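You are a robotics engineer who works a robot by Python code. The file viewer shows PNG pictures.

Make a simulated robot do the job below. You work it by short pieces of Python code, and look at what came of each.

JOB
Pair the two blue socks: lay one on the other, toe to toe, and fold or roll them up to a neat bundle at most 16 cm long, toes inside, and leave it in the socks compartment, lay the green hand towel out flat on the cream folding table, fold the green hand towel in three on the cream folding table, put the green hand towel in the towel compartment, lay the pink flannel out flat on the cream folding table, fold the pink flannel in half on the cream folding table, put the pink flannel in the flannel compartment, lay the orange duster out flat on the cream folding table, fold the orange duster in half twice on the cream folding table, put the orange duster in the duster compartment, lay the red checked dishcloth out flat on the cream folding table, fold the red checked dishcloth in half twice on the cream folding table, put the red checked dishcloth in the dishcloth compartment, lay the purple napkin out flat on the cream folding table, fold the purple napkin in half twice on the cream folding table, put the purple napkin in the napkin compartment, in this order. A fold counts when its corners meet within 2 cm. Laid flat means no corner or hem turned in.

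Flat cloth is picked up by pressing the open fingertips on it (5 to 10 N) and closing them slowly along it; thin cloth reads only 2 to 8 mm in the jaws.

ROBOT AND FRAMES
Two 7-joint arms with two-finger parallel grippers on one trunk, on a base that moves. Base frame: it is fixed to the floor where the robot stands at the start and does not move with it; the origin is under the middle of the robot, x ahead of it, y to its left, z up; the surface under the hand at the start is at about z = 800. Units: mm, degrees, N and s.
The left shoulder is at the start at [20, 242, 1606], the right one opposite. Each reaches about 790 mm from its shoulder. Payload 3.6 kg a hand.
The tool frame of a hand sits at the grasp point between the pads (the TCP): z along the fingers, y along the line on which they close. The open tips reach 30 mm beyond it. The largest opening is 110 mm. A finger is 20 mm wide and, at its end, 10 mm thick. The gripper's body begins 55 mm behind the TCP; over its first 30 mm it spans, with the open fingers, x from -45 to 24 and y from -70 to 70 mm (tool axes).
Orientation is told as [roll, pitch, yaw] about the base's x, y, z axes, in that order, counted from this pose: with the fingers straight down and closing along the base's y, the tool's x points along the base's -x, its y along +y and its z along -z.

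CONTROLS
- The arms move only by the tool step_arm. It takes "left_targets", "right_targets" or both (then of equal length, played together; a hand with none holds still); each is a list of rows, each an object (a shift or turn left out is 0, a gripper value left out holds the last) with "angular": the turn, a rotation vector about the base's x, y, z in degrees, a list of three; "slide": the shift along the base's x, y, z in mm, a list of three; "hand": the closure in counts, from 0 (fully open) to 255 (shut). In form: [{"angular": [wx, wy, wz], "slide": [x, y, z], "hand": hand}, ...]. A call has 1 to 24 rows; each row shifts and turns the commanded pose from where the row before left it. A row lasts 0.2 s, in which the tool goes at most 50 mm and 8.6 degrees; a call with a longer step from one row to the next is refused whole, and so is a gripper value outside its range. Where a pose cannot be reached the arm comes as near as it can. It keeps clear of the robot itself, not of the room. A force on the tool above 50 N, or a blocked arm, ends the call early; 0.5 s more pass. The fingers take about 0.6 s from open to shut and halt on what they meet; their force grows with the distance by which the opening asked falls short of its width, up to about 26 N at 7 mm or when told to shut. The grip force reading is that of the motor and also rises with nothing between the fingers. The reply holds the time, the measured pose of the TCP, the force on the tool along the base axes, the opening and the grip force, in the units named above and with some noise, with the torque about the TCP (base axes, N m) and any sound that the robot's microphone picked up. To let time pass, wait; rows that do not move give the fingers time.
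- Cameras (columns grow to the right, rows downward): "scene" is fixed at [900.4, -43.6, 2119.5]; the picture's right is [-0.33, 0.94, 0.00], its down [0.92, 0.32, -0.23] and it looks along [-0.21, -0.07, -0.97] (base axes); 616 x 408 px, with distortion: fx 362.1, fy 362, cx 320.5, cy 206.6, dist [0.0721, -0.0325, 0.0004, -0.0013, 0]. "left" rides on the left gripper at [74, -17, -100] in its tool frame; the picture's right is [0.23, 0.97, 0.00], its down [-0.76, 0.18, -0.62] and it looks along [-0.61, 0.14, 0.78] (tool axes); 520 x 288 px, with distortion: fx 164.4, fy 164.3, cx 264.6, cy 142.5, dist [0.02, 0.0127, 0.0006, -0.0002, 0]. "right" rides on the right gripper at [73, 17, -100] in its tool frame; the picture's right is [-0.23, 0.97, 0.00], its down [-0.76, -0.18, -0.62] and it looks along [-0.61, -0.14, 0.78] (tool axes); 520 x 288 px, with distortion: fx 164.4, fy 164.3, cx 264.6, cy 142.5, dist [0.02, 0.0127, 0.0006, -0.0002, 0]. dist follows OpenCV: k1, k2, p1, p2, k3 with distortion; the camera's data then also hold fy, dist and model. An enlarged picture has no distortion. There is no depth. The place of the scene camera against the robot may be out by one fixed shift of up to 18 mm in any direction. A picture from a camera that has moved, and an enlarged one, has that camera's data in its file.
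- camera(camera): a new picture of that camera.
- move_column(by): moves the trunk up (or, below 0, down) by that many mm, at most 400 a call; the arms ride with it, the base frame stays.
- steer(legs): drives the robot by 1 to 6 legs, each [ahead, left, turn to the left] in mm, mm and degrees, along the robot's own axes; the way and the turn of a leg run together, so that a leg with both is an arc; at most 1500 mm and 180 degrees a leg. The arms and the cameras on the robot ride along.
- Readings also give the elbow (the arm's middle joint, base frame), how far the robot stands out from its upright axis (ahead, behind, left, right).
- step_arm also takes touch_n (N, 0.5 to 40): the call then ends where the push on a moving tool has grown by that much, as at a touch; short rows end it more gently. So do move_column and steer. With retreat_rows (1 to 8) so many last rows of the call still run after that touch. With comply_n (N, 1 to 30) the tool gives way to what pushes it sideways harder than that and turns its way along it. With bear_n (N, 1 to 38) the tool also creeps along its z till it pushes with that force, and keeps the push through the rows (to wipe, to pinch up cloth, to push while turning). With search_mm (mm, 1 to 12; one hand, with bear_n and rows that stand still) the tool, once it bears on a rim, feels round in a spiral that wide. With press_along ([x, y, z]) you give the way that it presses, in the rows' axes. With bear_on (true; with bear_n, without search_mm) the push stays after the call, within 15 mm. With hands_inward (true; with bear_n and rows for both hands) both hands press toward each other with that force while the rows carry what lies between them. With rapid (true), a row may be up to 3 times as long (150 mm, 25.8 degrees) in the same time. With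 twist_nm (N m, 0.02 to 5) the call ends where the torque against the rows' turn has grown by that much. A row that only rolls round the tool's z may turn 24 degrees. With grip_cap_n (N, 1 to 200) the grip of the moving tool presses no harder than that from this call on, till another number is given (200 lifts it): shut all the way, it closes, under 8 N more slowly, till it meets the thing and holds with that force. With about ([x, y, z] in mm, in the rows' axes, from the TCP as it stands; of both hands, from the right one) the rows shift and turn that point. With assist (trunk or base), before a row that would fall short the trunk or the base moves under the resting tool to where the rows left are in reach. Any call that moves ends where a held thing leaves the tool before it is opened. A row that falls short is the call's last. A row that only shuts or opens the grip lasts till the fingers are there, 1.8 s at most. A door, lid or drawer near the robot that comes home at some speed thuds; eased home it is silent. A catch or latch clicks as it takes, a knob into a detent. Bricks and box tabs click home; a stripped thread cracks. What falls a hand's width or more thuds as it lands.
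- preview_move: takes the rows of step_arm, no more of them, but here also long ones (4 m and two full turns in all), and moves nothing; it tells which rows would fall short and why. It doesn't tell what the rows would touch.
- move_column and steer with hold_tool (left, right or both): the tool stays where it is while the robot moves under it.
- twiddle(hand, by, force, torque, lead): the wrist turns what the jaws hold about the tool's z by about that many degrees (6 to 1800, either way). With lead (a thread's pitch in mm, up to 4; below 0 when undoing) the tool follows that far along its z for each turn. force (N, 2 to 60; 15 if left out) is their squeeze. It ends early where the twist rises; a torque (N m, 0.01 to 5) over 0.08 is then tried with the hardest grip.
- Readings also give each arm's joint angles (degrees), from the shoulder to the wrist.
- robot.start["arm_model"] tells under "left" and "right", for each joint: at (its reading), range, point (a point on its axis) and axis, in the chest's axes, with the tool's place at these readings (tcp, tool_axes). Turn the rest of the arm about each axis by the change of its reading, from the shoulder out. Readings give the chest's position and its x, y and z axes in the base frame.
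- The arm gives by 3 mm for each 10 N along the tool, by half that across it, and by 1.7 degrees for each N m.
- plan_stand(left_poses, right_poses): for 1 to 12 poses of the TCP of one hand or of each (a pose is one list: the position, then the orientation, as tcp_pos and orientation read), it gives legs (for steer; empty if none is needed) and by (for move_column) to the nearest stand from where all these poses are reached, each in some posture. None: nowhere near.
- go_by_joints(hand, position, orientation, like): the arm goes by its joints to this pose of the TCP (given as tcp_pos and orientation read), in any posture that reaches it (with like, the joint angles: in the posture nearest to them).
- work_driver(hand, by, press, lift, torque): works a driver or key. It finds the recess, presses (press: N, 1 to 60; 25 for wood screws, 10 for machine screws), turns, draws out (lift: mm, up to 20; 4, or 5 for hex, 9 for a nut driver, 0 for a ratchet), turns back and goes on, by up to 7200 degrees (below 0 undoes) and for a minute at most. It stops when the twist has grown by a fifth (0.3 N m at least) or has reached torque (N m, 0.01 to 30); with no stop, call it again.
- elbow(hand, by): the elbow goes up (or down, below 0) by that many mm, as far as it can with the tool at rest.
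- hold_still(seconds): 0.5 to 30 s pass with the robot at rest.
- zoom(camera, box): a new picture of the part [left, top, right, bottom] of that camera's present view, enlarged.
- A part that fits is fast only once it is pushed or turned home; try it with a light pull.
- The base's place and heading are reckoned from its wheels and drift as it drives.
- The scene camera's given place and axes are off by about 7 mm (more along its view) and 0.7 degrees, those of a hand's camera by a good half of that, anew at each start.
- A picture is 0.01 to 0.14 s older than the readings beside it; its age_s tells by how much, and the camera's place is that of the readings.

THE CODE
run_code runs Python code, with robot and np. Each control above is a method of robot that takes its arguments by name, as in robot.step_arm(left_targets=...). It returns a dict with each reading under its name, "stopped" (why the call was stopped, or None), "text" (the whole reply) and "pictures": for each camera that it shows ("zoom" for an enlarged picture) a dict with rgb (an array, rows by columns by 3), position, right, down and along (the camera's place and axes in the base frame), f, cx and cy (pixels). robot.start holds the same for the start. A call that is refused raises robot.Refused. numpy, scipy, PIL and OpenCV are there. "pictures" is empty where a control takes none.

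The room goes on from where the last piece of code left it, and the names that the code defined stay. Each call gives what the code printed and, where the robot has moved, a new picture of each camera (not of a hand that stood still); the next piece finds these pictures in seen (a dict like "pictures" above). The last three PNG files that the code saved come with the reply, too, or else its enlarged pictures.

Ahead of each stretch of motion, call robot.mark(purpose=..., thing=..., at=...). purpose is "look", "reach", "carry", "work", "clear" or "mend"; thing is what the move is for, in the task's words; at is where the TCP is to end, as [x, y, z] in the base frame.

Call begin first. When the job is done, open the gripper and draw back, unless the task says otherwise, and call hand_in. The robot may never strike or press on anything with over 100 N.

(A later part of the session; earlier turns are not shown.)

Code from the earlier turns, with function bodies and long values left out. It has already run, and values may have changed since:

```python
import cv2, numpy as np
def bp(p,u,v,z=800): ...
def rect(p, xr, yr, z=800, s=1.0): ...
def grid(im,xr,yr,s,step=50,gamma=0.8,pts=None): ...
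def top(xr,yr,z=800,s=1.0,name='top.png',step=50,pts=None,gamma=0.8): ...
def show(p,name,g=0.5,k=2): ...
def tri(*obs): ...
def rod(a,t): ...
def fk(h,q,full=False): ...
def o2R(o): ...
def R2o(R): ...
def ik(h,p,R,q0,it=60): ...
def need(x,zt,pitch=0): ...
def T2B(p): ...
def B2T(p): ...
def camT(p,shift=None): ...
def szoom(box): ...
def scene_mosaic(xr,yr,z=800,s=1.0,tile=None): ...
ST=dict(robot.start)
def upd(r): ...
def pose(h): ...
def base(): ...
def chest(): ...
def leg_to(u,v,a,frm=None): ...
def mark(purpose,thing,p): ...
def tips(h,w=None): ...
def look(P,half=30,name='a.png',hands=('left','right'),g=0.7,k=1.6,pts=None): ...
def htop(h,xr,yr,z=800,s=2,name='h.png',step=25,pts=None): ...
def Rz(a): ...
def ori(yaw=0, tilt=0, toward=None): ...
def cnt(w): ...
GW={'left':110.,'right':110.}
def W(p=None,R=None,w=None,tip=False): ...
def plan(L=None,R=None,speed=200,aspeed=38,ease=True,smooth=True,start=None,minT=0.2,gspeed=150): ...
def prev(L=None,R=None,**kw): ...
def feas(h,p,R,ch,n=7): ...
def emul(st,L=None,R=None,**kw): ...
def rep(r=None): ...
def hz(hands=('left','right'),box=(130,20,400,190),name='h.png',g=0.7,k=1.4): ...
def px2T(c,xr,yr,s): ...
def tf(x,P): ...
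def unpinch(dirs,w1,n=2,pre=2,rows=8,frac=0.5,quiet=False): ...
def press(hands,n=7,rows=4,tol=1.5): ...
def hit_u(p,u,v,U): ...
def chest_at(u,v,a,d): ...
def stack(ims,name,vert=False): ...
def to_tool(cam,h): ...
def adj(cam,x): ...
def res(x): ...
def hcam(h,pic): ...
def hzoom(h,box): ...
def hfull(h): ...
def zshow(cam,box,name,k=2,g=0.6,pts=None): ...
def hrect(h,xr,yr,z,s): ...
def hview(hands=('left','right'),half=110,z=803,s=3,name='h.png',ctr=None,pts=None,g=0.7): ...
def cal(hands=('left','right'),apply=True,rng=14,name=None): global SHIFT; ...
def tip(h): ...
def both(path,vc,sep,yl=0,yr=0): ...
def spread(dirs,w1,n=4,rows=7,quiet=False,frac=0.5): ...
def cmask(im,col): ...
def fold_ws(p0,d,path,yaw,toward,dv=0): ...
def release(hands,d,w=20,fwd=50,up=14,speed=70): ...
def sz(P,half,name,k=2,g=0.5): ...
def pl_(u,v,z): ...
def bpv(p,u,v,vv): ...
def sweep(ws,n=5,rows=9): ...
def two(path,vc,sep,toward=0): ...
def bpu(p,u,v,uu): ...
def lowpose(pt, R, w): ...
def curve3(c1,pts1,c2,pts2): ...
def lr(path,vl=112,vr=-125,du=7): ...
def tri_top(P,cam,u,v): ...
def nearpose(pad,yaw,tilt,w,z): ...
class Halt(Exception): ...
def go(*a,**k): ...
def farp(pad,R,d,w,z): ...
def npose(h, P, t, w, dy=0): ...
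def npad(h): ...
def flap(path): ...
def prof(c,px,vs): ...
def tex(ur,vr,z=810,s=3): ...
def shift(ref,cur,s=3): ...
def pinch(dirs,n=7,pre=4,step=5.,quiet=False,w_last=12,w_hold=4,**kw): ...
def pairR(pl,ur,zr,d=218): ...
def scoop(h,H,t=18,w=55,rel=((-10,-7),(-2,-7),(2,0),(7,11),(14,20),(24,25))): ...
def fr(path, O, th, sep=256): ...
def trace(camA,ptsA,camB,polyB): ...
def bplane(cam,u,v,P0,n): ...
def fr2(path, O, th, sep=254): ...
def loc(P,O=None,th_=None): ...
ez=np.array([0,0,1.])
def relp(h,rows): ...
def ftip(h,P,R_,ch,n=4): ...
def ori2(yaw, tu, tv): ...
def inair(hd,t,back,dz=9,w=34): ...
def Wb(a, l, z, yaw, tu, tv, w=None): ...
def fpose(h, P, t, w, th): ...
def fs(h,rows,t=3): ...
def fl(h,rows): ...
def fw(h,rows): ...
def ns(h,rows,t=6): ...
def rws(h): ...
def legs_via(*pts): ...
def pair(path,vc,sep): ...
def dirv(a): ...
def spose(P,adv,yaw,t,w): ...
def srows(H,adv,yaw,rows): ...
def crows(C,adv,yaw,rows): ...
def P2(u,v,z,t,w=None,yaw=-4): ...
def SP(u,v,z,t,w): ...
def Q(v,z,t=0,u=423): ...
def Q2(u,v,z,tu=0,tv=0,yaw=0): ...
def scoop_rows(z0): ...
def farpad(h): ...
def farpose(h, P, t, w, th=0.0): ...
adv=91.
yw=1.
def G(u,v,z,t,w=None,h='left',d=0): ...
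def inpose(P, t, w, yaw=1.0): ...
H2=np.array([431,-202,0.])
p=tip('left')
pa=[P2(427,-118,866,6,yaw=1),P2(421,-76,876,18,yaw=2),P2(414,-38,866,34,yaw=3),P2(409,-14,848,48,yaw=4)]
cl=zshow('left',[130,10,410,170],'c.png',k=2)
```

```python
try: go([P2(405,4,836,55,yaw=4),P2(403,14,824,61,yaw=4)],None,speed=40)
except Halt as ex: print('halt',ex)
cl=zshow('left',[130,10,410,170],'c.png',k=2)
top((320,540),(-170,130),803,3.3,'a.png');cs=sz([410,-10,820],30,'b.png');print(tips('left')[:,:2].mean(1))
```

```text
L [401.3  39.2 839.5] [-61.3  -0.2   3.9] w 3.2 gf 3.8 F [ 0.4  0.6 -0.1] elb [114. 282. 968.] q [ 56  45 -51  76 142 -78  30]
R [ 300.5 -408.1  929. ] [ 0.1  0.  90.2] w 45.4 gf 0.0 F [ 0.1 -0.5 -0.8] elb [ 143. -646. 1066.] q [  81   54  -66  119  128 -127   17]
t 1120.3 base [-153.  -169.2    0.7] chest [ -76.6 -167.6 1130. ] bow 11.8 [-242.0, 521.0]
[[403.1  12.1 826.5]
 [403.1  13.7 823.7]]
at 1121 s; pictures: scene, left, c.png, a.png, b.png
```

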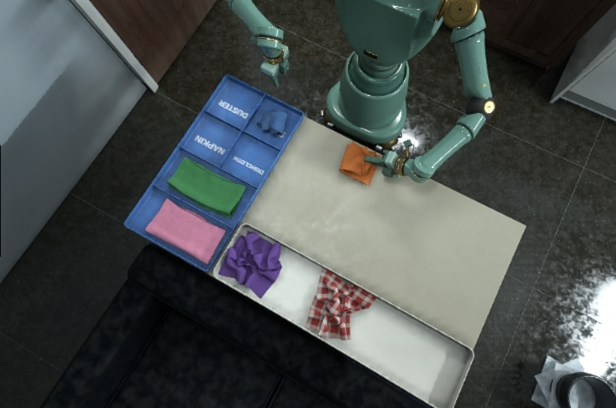

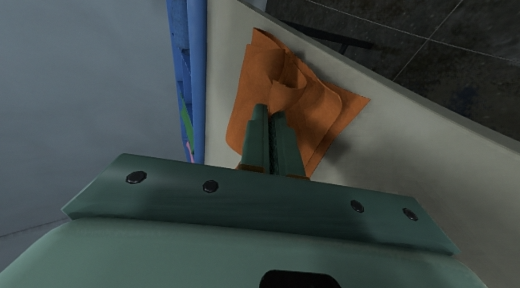

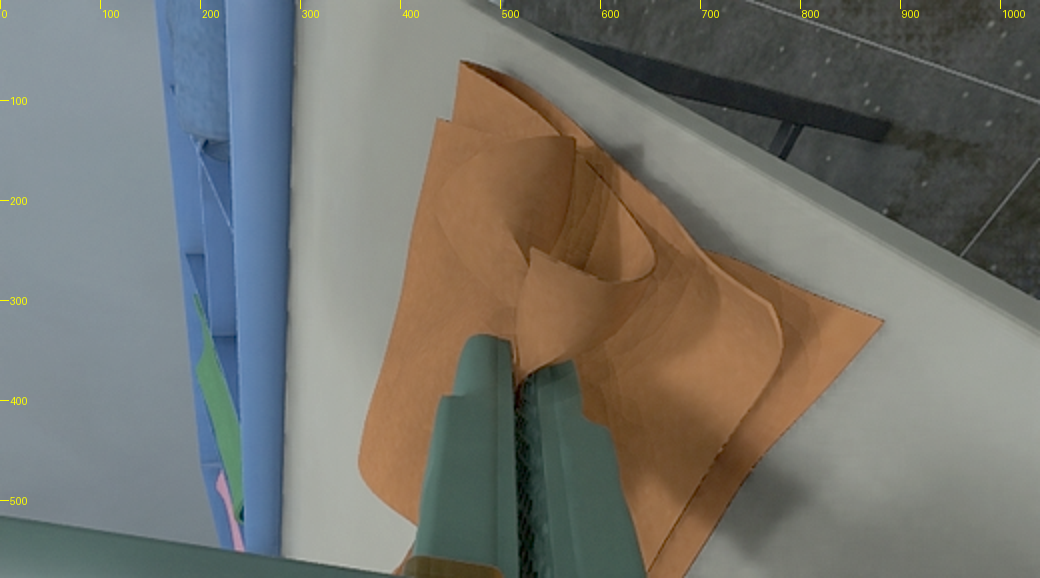

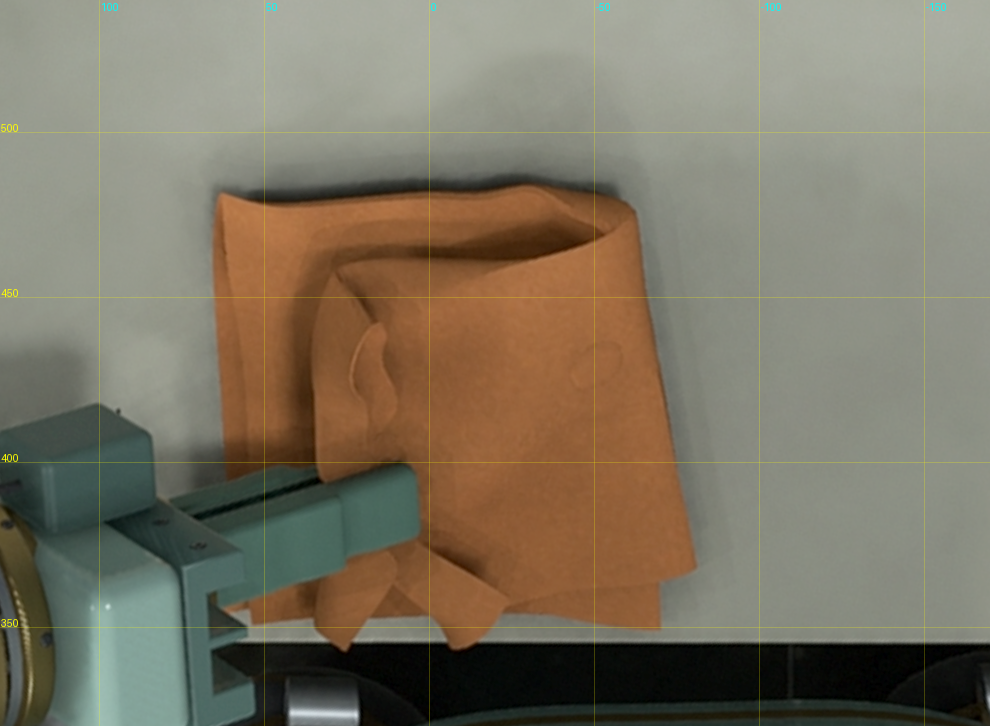

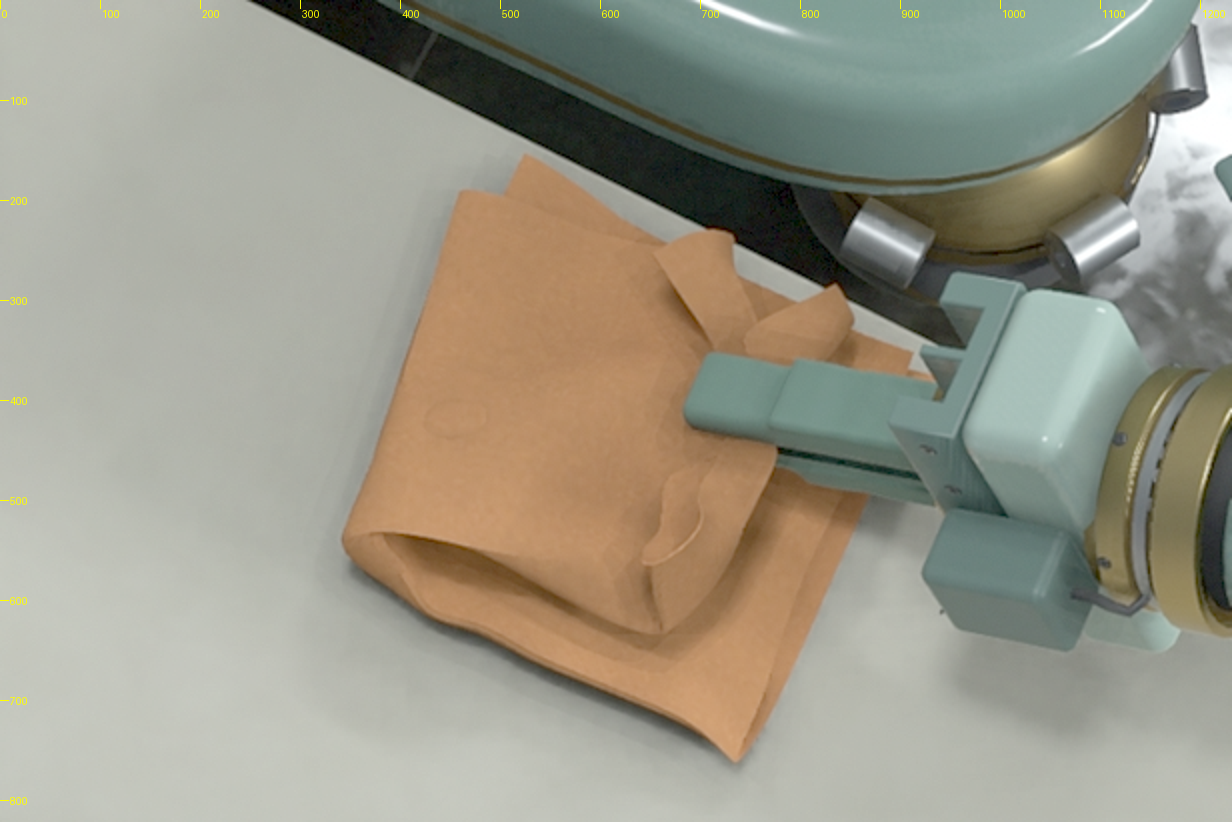

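```python
def RP(u,v,z,t,w,yaw=4.):
    # right (outer) pad edge at (u,v,z); fingers lean to the right by t
    b=dirv(yaw+90)*np.cos(np.radians(t))-ez*np.sin(np.radians(t))
    return W(np.array([u,v,z],float)+b*w/2,ori(yaw,t,yaw-90),w,tip=True)
mark('clear','orange duster',[401,40,852])
try: go([RP(403,11,830,50,12),RP(403,9,831,30,28),RP(403,9,828,12,50)],None,speed=45,gspeed=50,aspeed=34)
except Halt as ex: print('halt',ex)
cl=zshow('left',[150,10,390,170],'c.png',k=2)
top((320,540),(-170,130),803,3.3,'a.png');print(tips('left')[:,:2].mean(1))
```

```text
L [402.   39.1 853.2] [-12.2   0.2   3.9] w 50.5 gf 0.0 F [-0.4 -0.2  0.1] elb [ 177.  263. 1044.] q [ 81  42 -76  89 113 -98  78]
R [ 300.6 -408.1  929. ] [ 0.1  0.  90.2] w 45.4 gf 0.0 F [-0.5  0.  -0.6] elb [ 143. -646. 1066.] q [  81   54  -66  119  128 -127   17]
t 1122.7 base [-153.  -169.2    0.7] chest [ -76.5 -167.7 1130. ] bow 11.8 [-242.0, 521.0]
[[404.    8.1 829.2]
 [400.6  57.4 818.5]]
at 1123 s; pictures: scene, left, c.png, a.png
```

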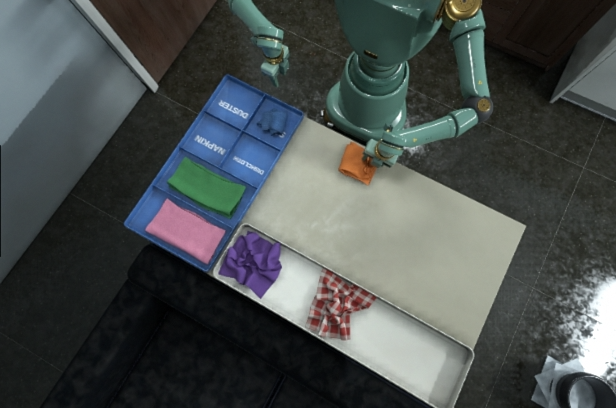

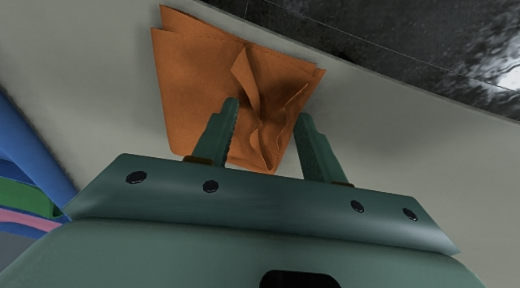

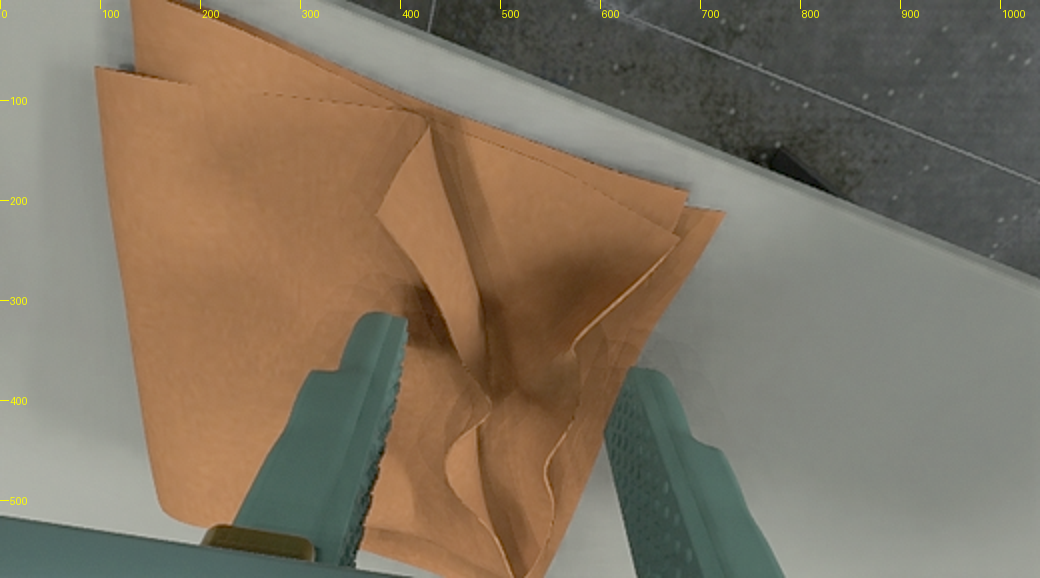

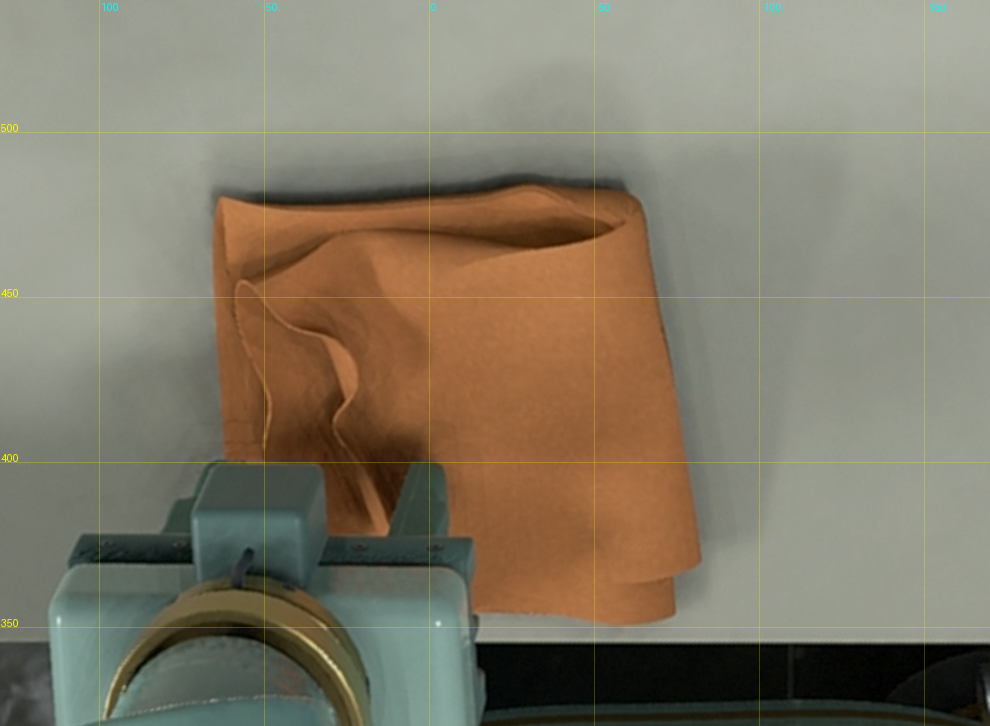

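```python
cs=sz([400,10,820],22,'b.png')
print('L1',bp(cl,725,211,803),'L2',bp(cl,687,191,808),'L3',bp(cl,678,235,813))
print('L4 crease',bp(cl,96,67,812),'bend',bp(cl,428,118,815),[bp(cl,377,215,z).round(1) for z in (825,832,840)])
print('hem4',[bp(cl,488,405,z).round(1) for z in (825,832,840)],'hem3',[bp(cl,572,352,z).round(1) for z in (815,822,830)])
print(tri_top([411,28,803],cl,488,405),tri_top([424,22,803],cl,446,465),tri_top([455,57,803],cl,520,578))
```

```text
L1 [355.7  64.3 803. ] L2 [354.   54.3 808. ] L3 [361.5  55.9 813. ]
L4 crease [372.3 -75.  812. ] bend [357.6  -0.3 815. ] [array([376.1,  -4.1, 825. ]), array([373.7,  -1.8, 832. ]), array([371. ,   0.9, 840. ])]
hem4 [array([409.4,  30.3, 825. ]), array([405.2,  30.7, 832. ]), array([400.3,  31.1, 840. ])] hem3 [array([393.4,  44.7, 815. ]), array([390.3,  44.3, 822. ]), array([386.8,  43.8, 830. ])]
(array([415.5,  29.2, 815. ]), 0.6) (array([431.8,  24. , 824.2]), 0.9) (array([462.2,  56.7, 823.6]), 0.9)
at 1123 s; pictures: b.png
```

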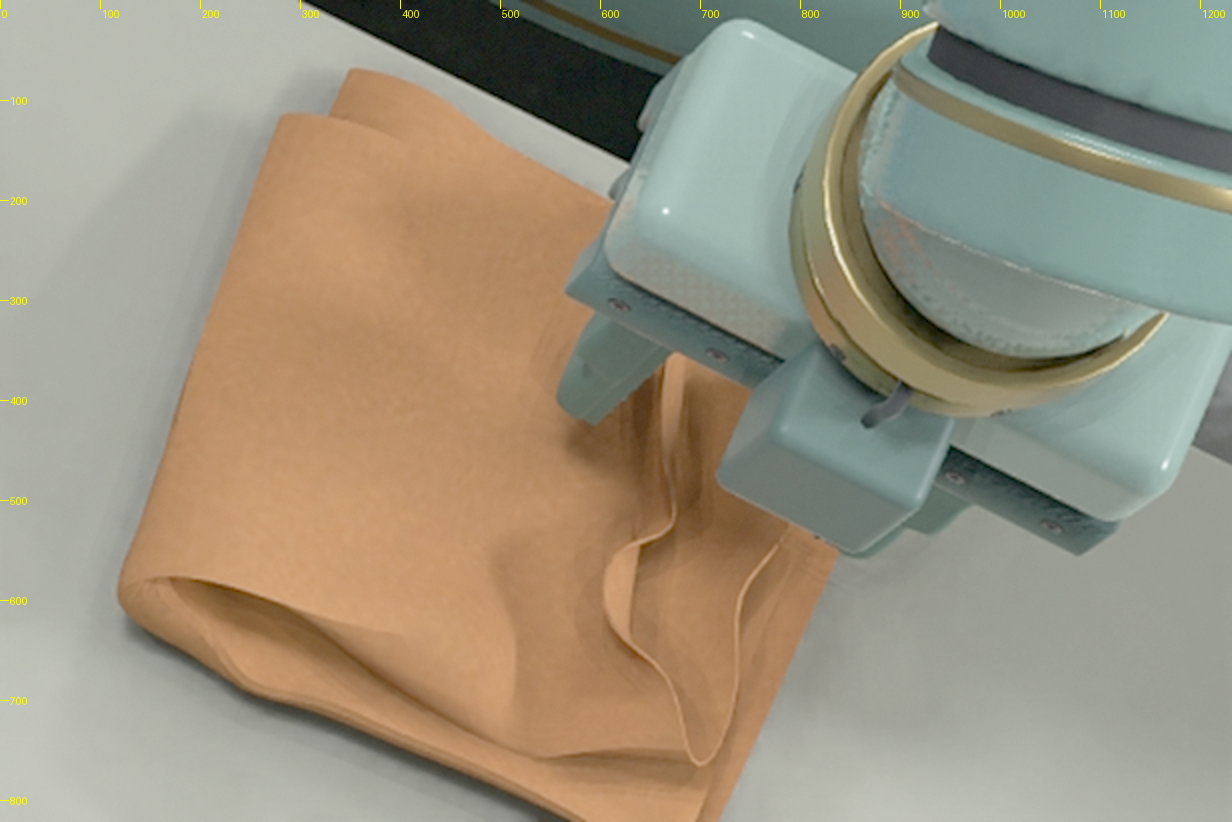

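```python
cl=zshow('left',[215,40,325,190],'c.png',k=3,g=0.5)
cs=sz([420,30,820],14,'b.png',g=0.6)
print(cl['position'])
```

```text
[333.5  36.9 949.8]
at 1123 s; pictures: c.png, b.png
```

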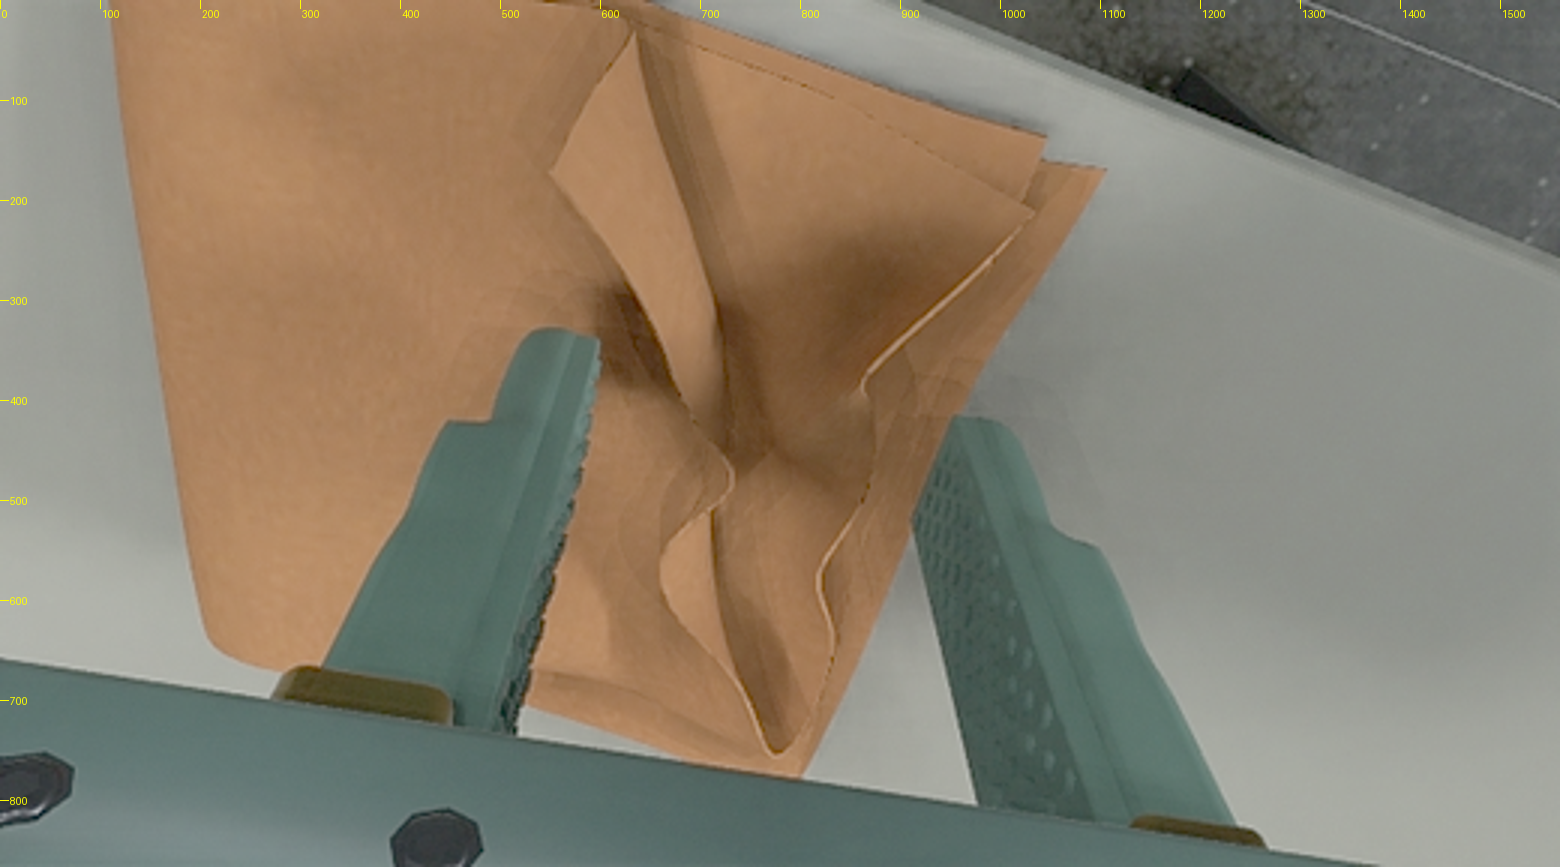

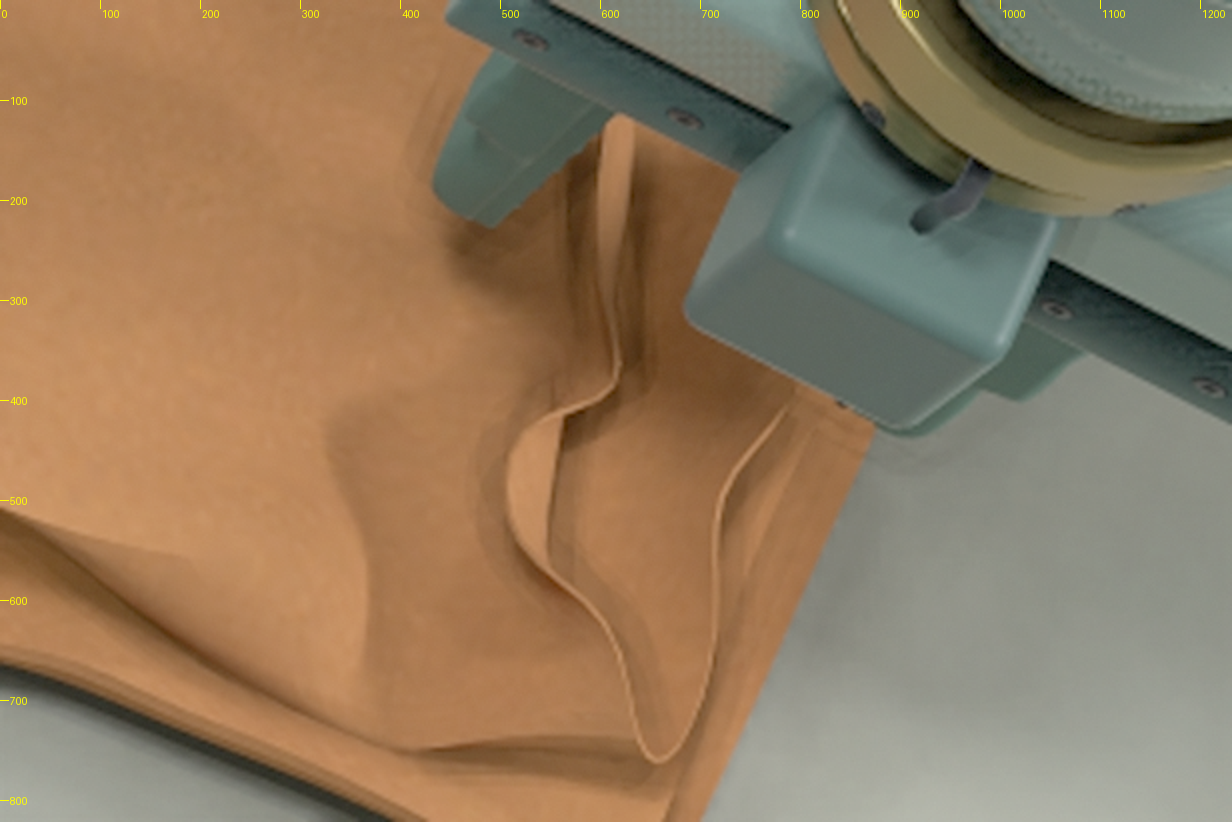

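```python
for a,b in (((732,478),(616,375)),((708,512),(562,412)),((660,570),(507,480)),((730,680),(548,568)),((777,754),(660,762)),((820,580),(722,505)),((832,650),(715,620))):
    print(tri((cl,*a),(cs,*b)))
print(trace(cl,[(552,174),(610,255),(655,340),(690,410),(725,460)],cs,[(603,130),(598,200),(602,280),(614,350),(616,375)]).round(0))
for z in (814,818,822,826,830):
    print(z,[bp(cl,*p,z).round(0)[:2] for p in ((637,35),(552,174),(680,190),(720,310),(1033,213),(864,385))])
```

```text
(array([415.2,  30. , 815.7]), array([0.4, 0.4]))
(array([423.1,  27.1, 815.7]), array([1.4, 1.4]))
(array([435.8,  23.9, 818.9]), array([0.1, 0.1]))
(array([446.7,  38.1, 827.4]), array([4., 4.]))
(array([462.4,  56.9, 824.3]), array([1.3, 1.3]))
(array([425.7,  49.9, 819. ]), array([0.2, 0.2]))
(array([439.6,  56.5, 818.2]), array([0.8, 0.8]))
[[382.   3. 816.  21.]
 [386.   9. 820.   9.]
 [392.  15. 826.   0.]
 [404.  21. 820.   0.]
 [413.  28. 815.   0.]]
814 [array([359.,   0.]), array([380.,  -8.]), array([376.,  11.]), array([390.,  21.]), array([362.,  56.]), array([393.,  45.])]
818 [array([358.,   1.]), array([378.,  -6.]), array([374.,  11.]), array([388.,  21.]), array([361.,  56.]), array([391.,  44.])]
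822 [array([358.,   2.]), array([377.,  -5.]), array([373.,  12.]), array([386.,  22.]), array([360.,  55.]), array([389.,  44.])]
826 [array([357.,   4.]), array([376.,  -4.]), array([372.,  13.]), array([385.,  22.]), array([359.,  55.]), array([387.,  44.])]
830 [array([356.,   5.]), array([374.,  -2.]), array([371.,  14.]), array([383.,  23.]), array([359.,  54.]), array([386.,  44.])]
at 1123 s; pictures: none, as the robot has not moved
```

```python
def PADS(u,vr,zr,vl,zl,yaw=4.):
    w=float(np.hypot(vl-vr,zl-zr));t=np.degrees(np.arctan2(zr-zl,vl-vr))
    return W([u,(vr+vl)/2,(zr+zl)/2],ori(yaw,t,yaw-90),w,tip=True)
mark('mend','orange duster',[393,22,845])
go([PADS(395,-8,826,58,818),PADS(394,-8,815.5,58,812),PADS(394,4,815,46,812),PADS(394,13,815,33,813)],None,speed=35,gspeed=45)
cl=zshow('left',[170,20,370,170],'c.png',k=2,g=0.5)
cs=sz([410,20,820],18,'b.png',g=0.6)
for t in (30,40,50):
    print(t,prev([P2(420,-60,880,0),P2(425,-150,830,-t),P2(425,-170,822,-t)],None)[1][:200])
```

```text
L [394.4  26.2 843.1] [-5.4 -0.1  4.1] w 20.3 gf 0.0 F [-0.3  0.1  0.2] elb [ 185.  249. 1043.] q [  83   39  -80   91  110 -101   86]
R [ 300.5 -408.   929.1] [ 0.1  0.  90.2] w 45.4 gf 0.0 F [-0.9  0.1  0.3] elb [ 143. -646. 1066.] q [  81   54  -66  119  128 -127   17]
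t 1125.1 base [-153.  -169.2    0.7] chest [ -76.7 -167.6 1130.1] bow 11.8 [-242.0, 521.0]
30 left hand would fall short: row 9 (row 9: joint 2 at its end (1 is at the shoulder); short by 9.0 mm and 0.0 degrees; the last pose is in reach with the trunk moved by -150.0 mm; with assist the robot
40 left hand would fall short: row 9, 10 (row 9: joint 2 at its end (1 is at the shoulder); short by 14.0 mm and 3.0 degrees; the last pose is in reach with the trunk moved by -200.0 mm; with assist the 
50 left hand would fall short: row 9, 10, 11 (row 9: joint 2 at its end (1 is at the shoulder); short by 5.0 mm and 2.0 degrees; no clear posture reaches the last pose from here; it does with the base 71
at 1125 s; pictures: scene, left, c.png, b.png
```

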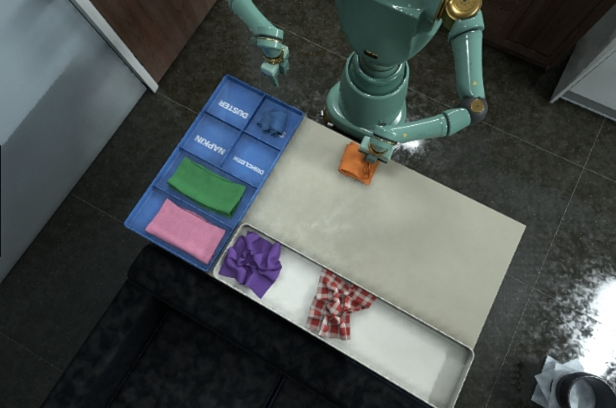

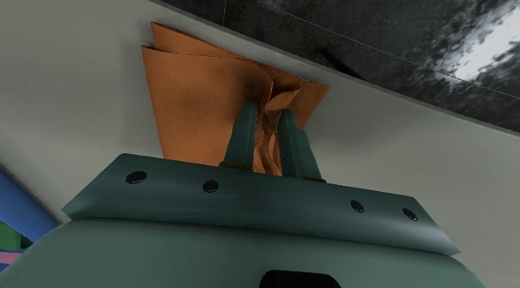

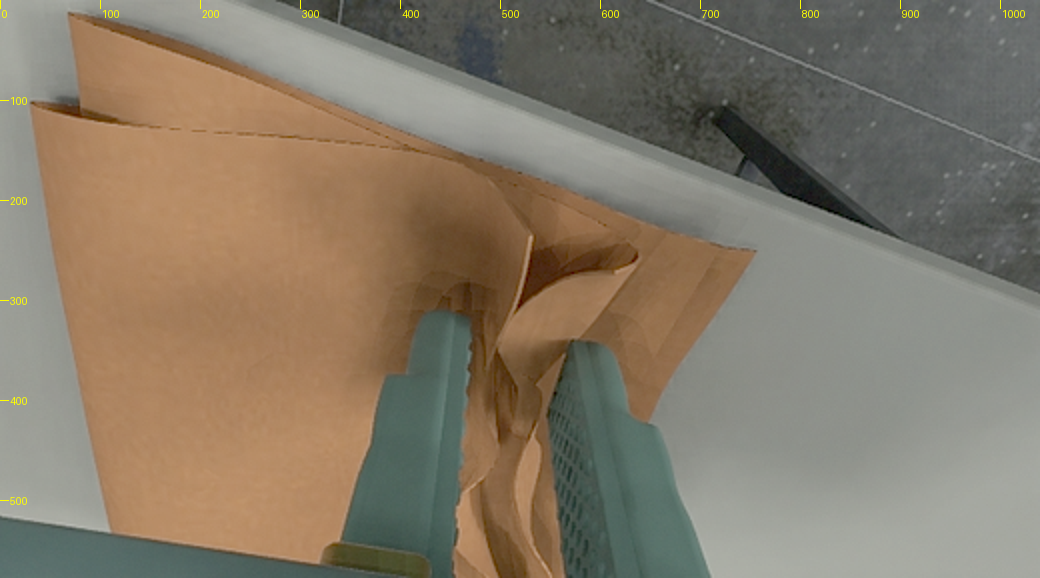

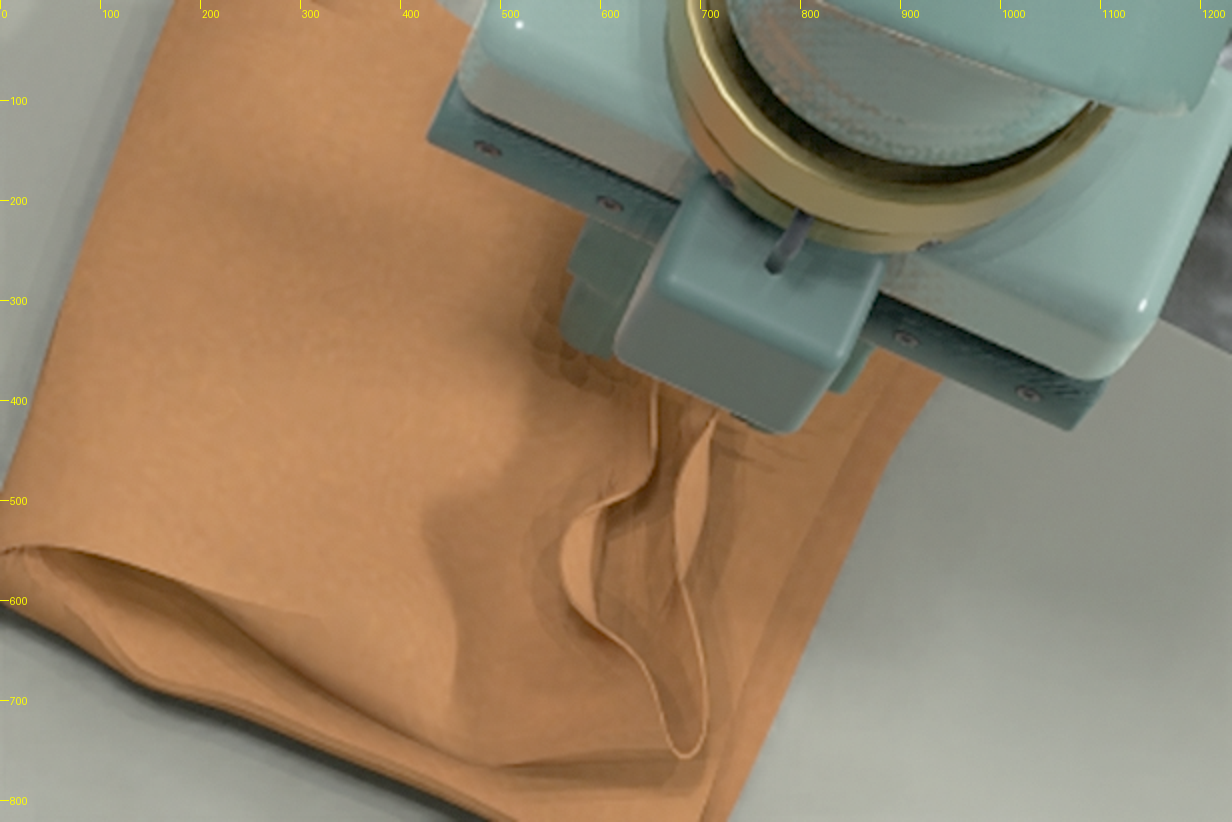

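```python
go([PADS(394,14,814.3,24,813.7)],None,speed=25,gspeed=35,quiet=True)
r=upd(robot.step_arm(left_targets=[{'hand':255,'slide':[float(x) for x in T2B([0,-1.5,0])]},{'hand':255,'slide':[0,0,0]}]));GW['left']=0;rep(r)
try: go([P2(394,14,832,6,yaw=4),P2(396,4,856,5,yaw=4)],None,speed=50)
except Halt as ex: print('halt',ex)
cl=zshow('left',[170,20,370,170],'c.png',k=2,g=0.5)
cs=sz([410,0,820],22,'b.png',g=0.6)
```

```text
L [392.4  18.8 845. ] [-3.5  0.   4.2] w 2.6 gf 13.3 F [-0.3 -0.1  0.4] elb [ 193.  244. 1048.] q [  84   37  -81   91  110 -103   89]
R [ 300.4 -408.2  929. ] [ 0.1  0.  90.2] w 45.4 gf 0.0 F [ 0.8 -0.1  0. ] elb [ 143. -646. 1066.] q [  81   54  -66  119  128 -127   17]
t 1126.6 base [-153.  -169.2    0.7] chest [ -76.6 -167.8 1130.1] bow 11.8 [-242.0, 521.0]
L [393.9   7.7 882.9] [-5.1  0.2  3.7] w 2.6 gf 14.1 F [ 0.7 -0.3  0.7] elb [ 201.  242. 1070.] q [  89   36  -81   91  116 -106   91]
R [ 300.5 -408.1  929. ] [ 0.1  0.  90.2] w 45.4 gf 0.1 F [-0.5 -0.2 -0.6] elb [ 143. -646. 1066.] q [  81   54  -66  119  128 -127   17]
t 1128.5 base [-153.  -169.2    0.7] chest [ -76.5 -167.7 1130.1] bow 11.8 [-242.0, 521.0]
at 1128 s; pictures: scene, left, c.png, b.png
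```

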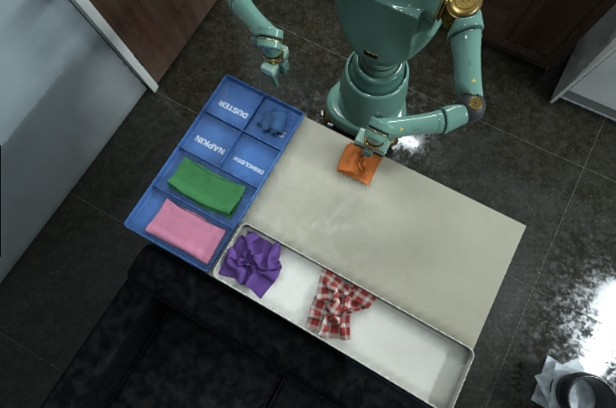

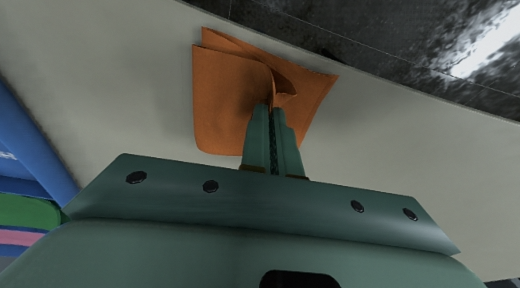

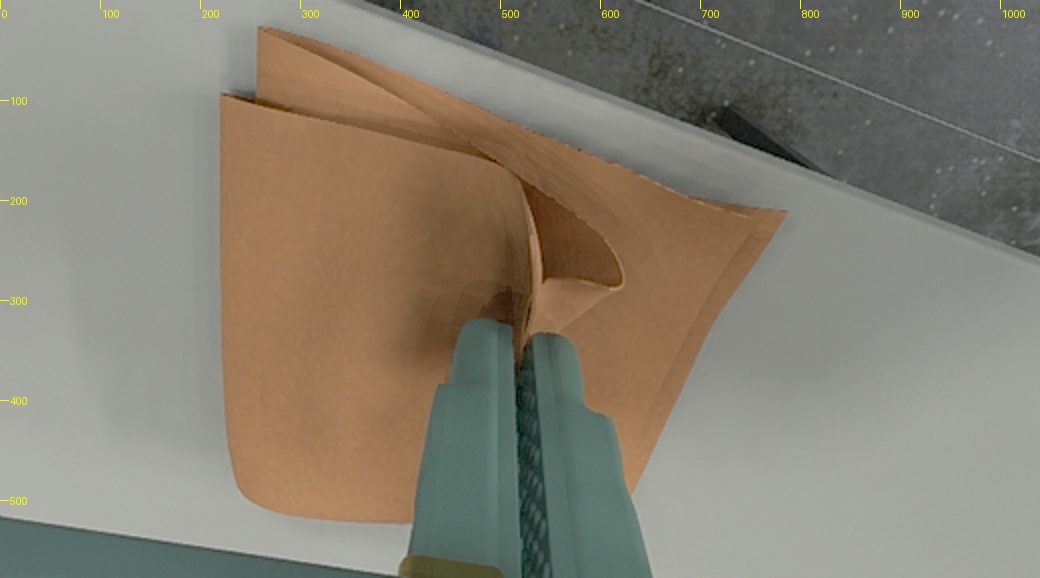

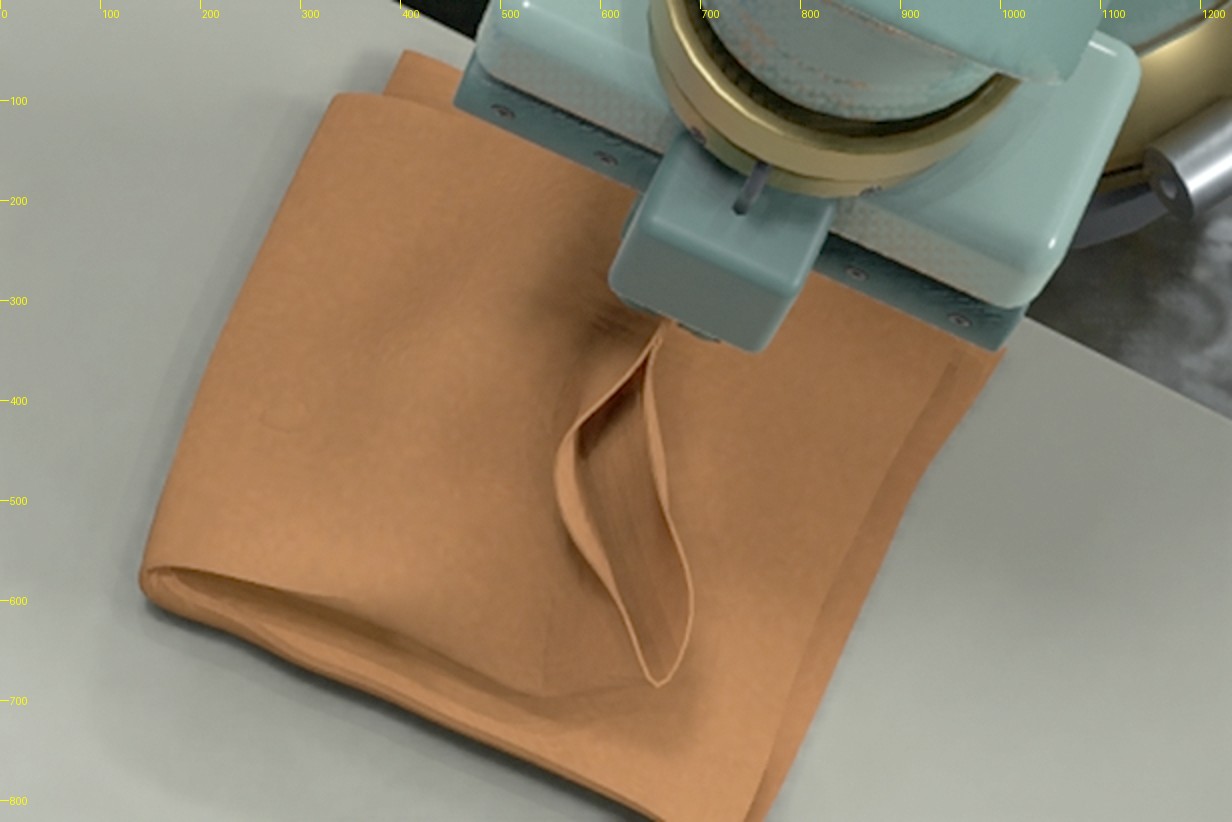

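```python
pa=[P2(400,-32,884,0,yaw=3),P2(405,-80,896,-6,yaw=2),P2(410,-130,882,-14,yaw=0),P2(413,-168,850,-20,yaw=-2)]
print(prev(pa+[P2(414,-190,820,-22,yaw=-2)],None)[1][:300])
mark('mend','orange duster',[413,-178,878])
try: go(pa,None,speed=80)
except Halt as ex: print('halt',ex)
cl=zshow('left',[130,10,410,170],'c.png',k=2)
top((320,560),(-260,110),802,2.8,'a.png');cs=sz([440,-150,820],26,'b.png')
```

```text
every row is in reach
L [ 414.4 -179.   879.3] [20.1 -0.1 -2.2] w 2.6 gf 12.8 F [-0.   0.1 -0.1] elb [ 240.  -17. 1098.] q [  97  -12  -97   47  122 -123   99]
R [ 300.5 -408.2  929. ] [ 0.1  0.  90.2] w 45.4 gf 0.1 F [-0.8 -0.2  0. ] elb [ 143. -646. 1066.] q [  81   54  -66  119  128 -127   17]
t 1132.0 base [-153.  -169.2    0.7] chest [ -76.6 -167.8 1130.1] bow 11.8 [-242.0, 521.0]
at 1132 s; pictures: scene, left, c.png, a.png, b.png
```

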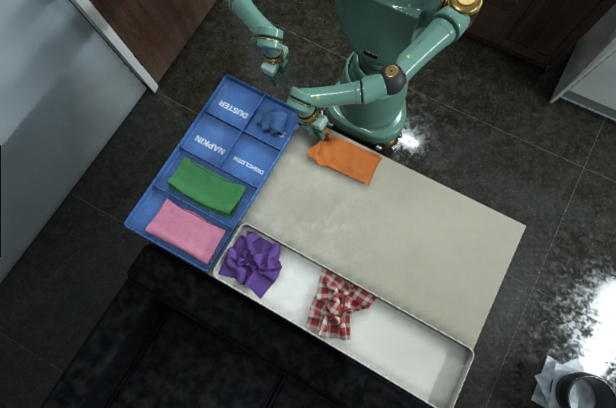

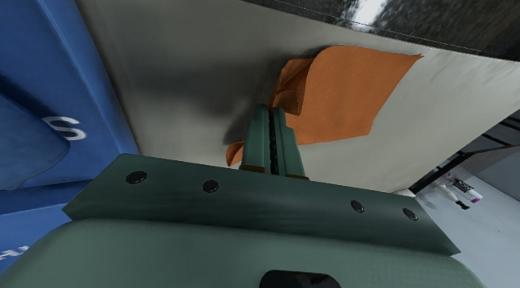

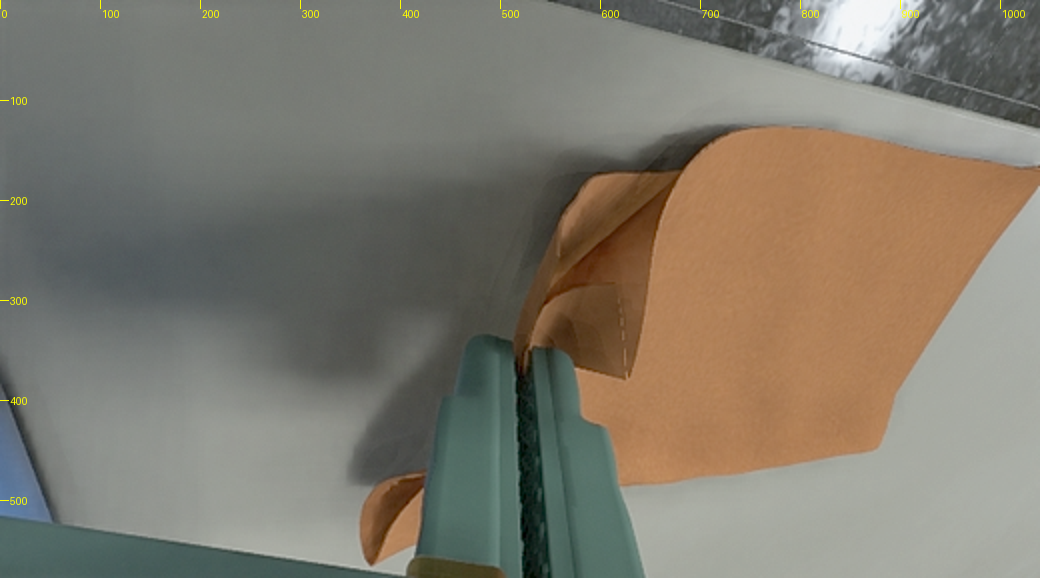

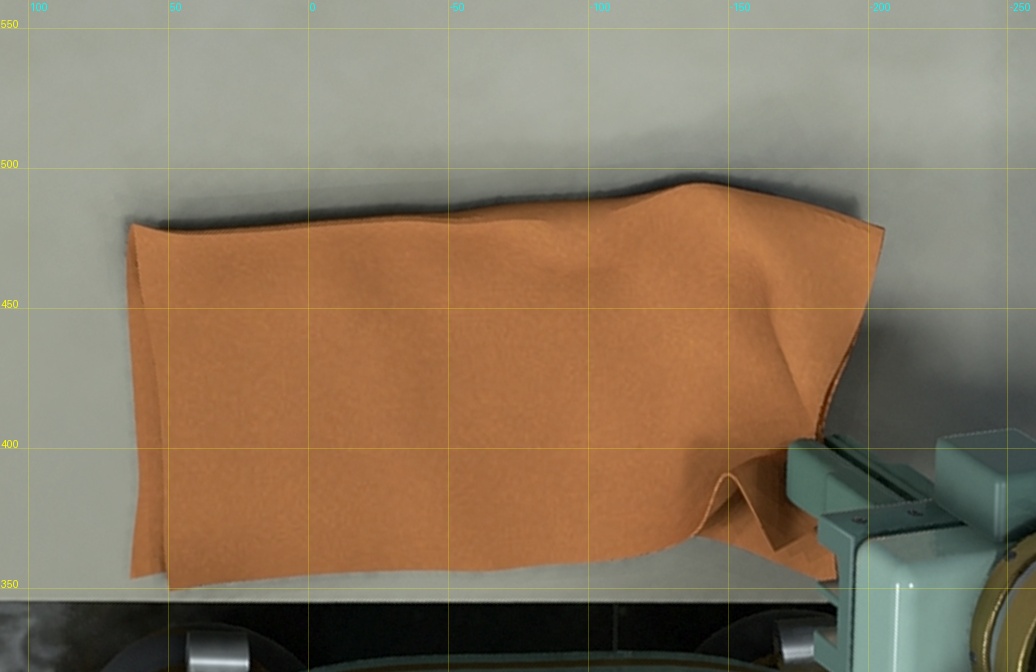

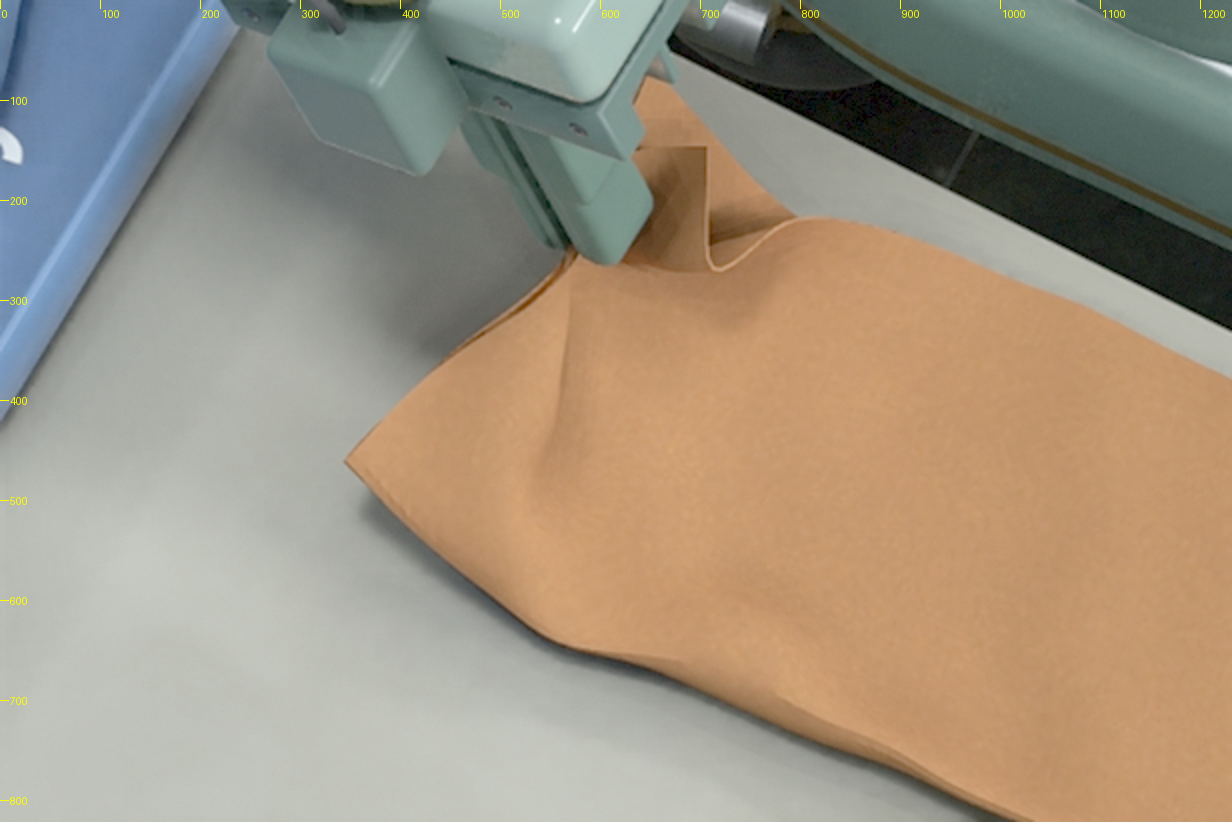

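```python
try:
    go([P2(414,-186,832,-22,yaw=-2),P2(415,-198,817,-22,yaw=-2)],None,speed=50)
    cl0=zshow('left',[170,20,370,170],'b.png',k=2)
    mark('clear','orange duster',[412,-205,880])
    go([inpose([415,-197,818],20,14,yaw=-2),inpose([415,-196,822],12,32,yaw=-2),inpose([414,-190,840],6,44,yaw=-2),inpose([412,-180,858],2,46,yaw=-2)],None,speed=50,gspeed=60)
except Halt as ex: print('halt',ex)
cl=zshow('left',[130,10,410,170],'c.png',k=2)
top((320,560),(-260,110),802,2.8,'a.png');
```

```text
L [ 414.  -206.4  848.4] [22.  -0.1 -1.6] w 2.6 gf 13.8 F [-0.3 -0.6  0.6] elb [ 208.  -78. 1074.] q [  90  -24  -93   27  111 -122   91]
R [ 300.5 -408.1  929.1] [ 0.1 -0.1 90.2] w 45.4 gf 0.1 F [ 0.3 -0.5 -0.6] elb [ 143. -646. 1066.] q [  82   54  -66  119  128 -127   17]
t 1133.5 base [-153.  -169.1    0.7] chest [ -77.1 -167.2 1127.5] bow 11.8 [-242.0, 521.0]
L [ 410.7 -203.7  886.6] [ 1.9 -0.4 -2.2] w 45.5 gf 0.0 F [0.2 0.9 0.2] elb [ 246.   28. 1075.] q [  91   -4  -82   59  113 -114   96]
R [ 300.4 -408.2  929. ] [ 0.1 -0.1 90.2] w 45.4 gf 0.2 F [-0.9 -0.   0. ] elb [ 143. -645. 1066.] q [  81   54  -66  119  128 -127   17]
t 1135.4 base [-153.  -169.2    0.7] chest [ -76.6 -167.7 1129.6] bow 11.7 [-242.0, 521.0]
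at 1135 s; pictures: scene, left, b.png, c.png, a.png
```

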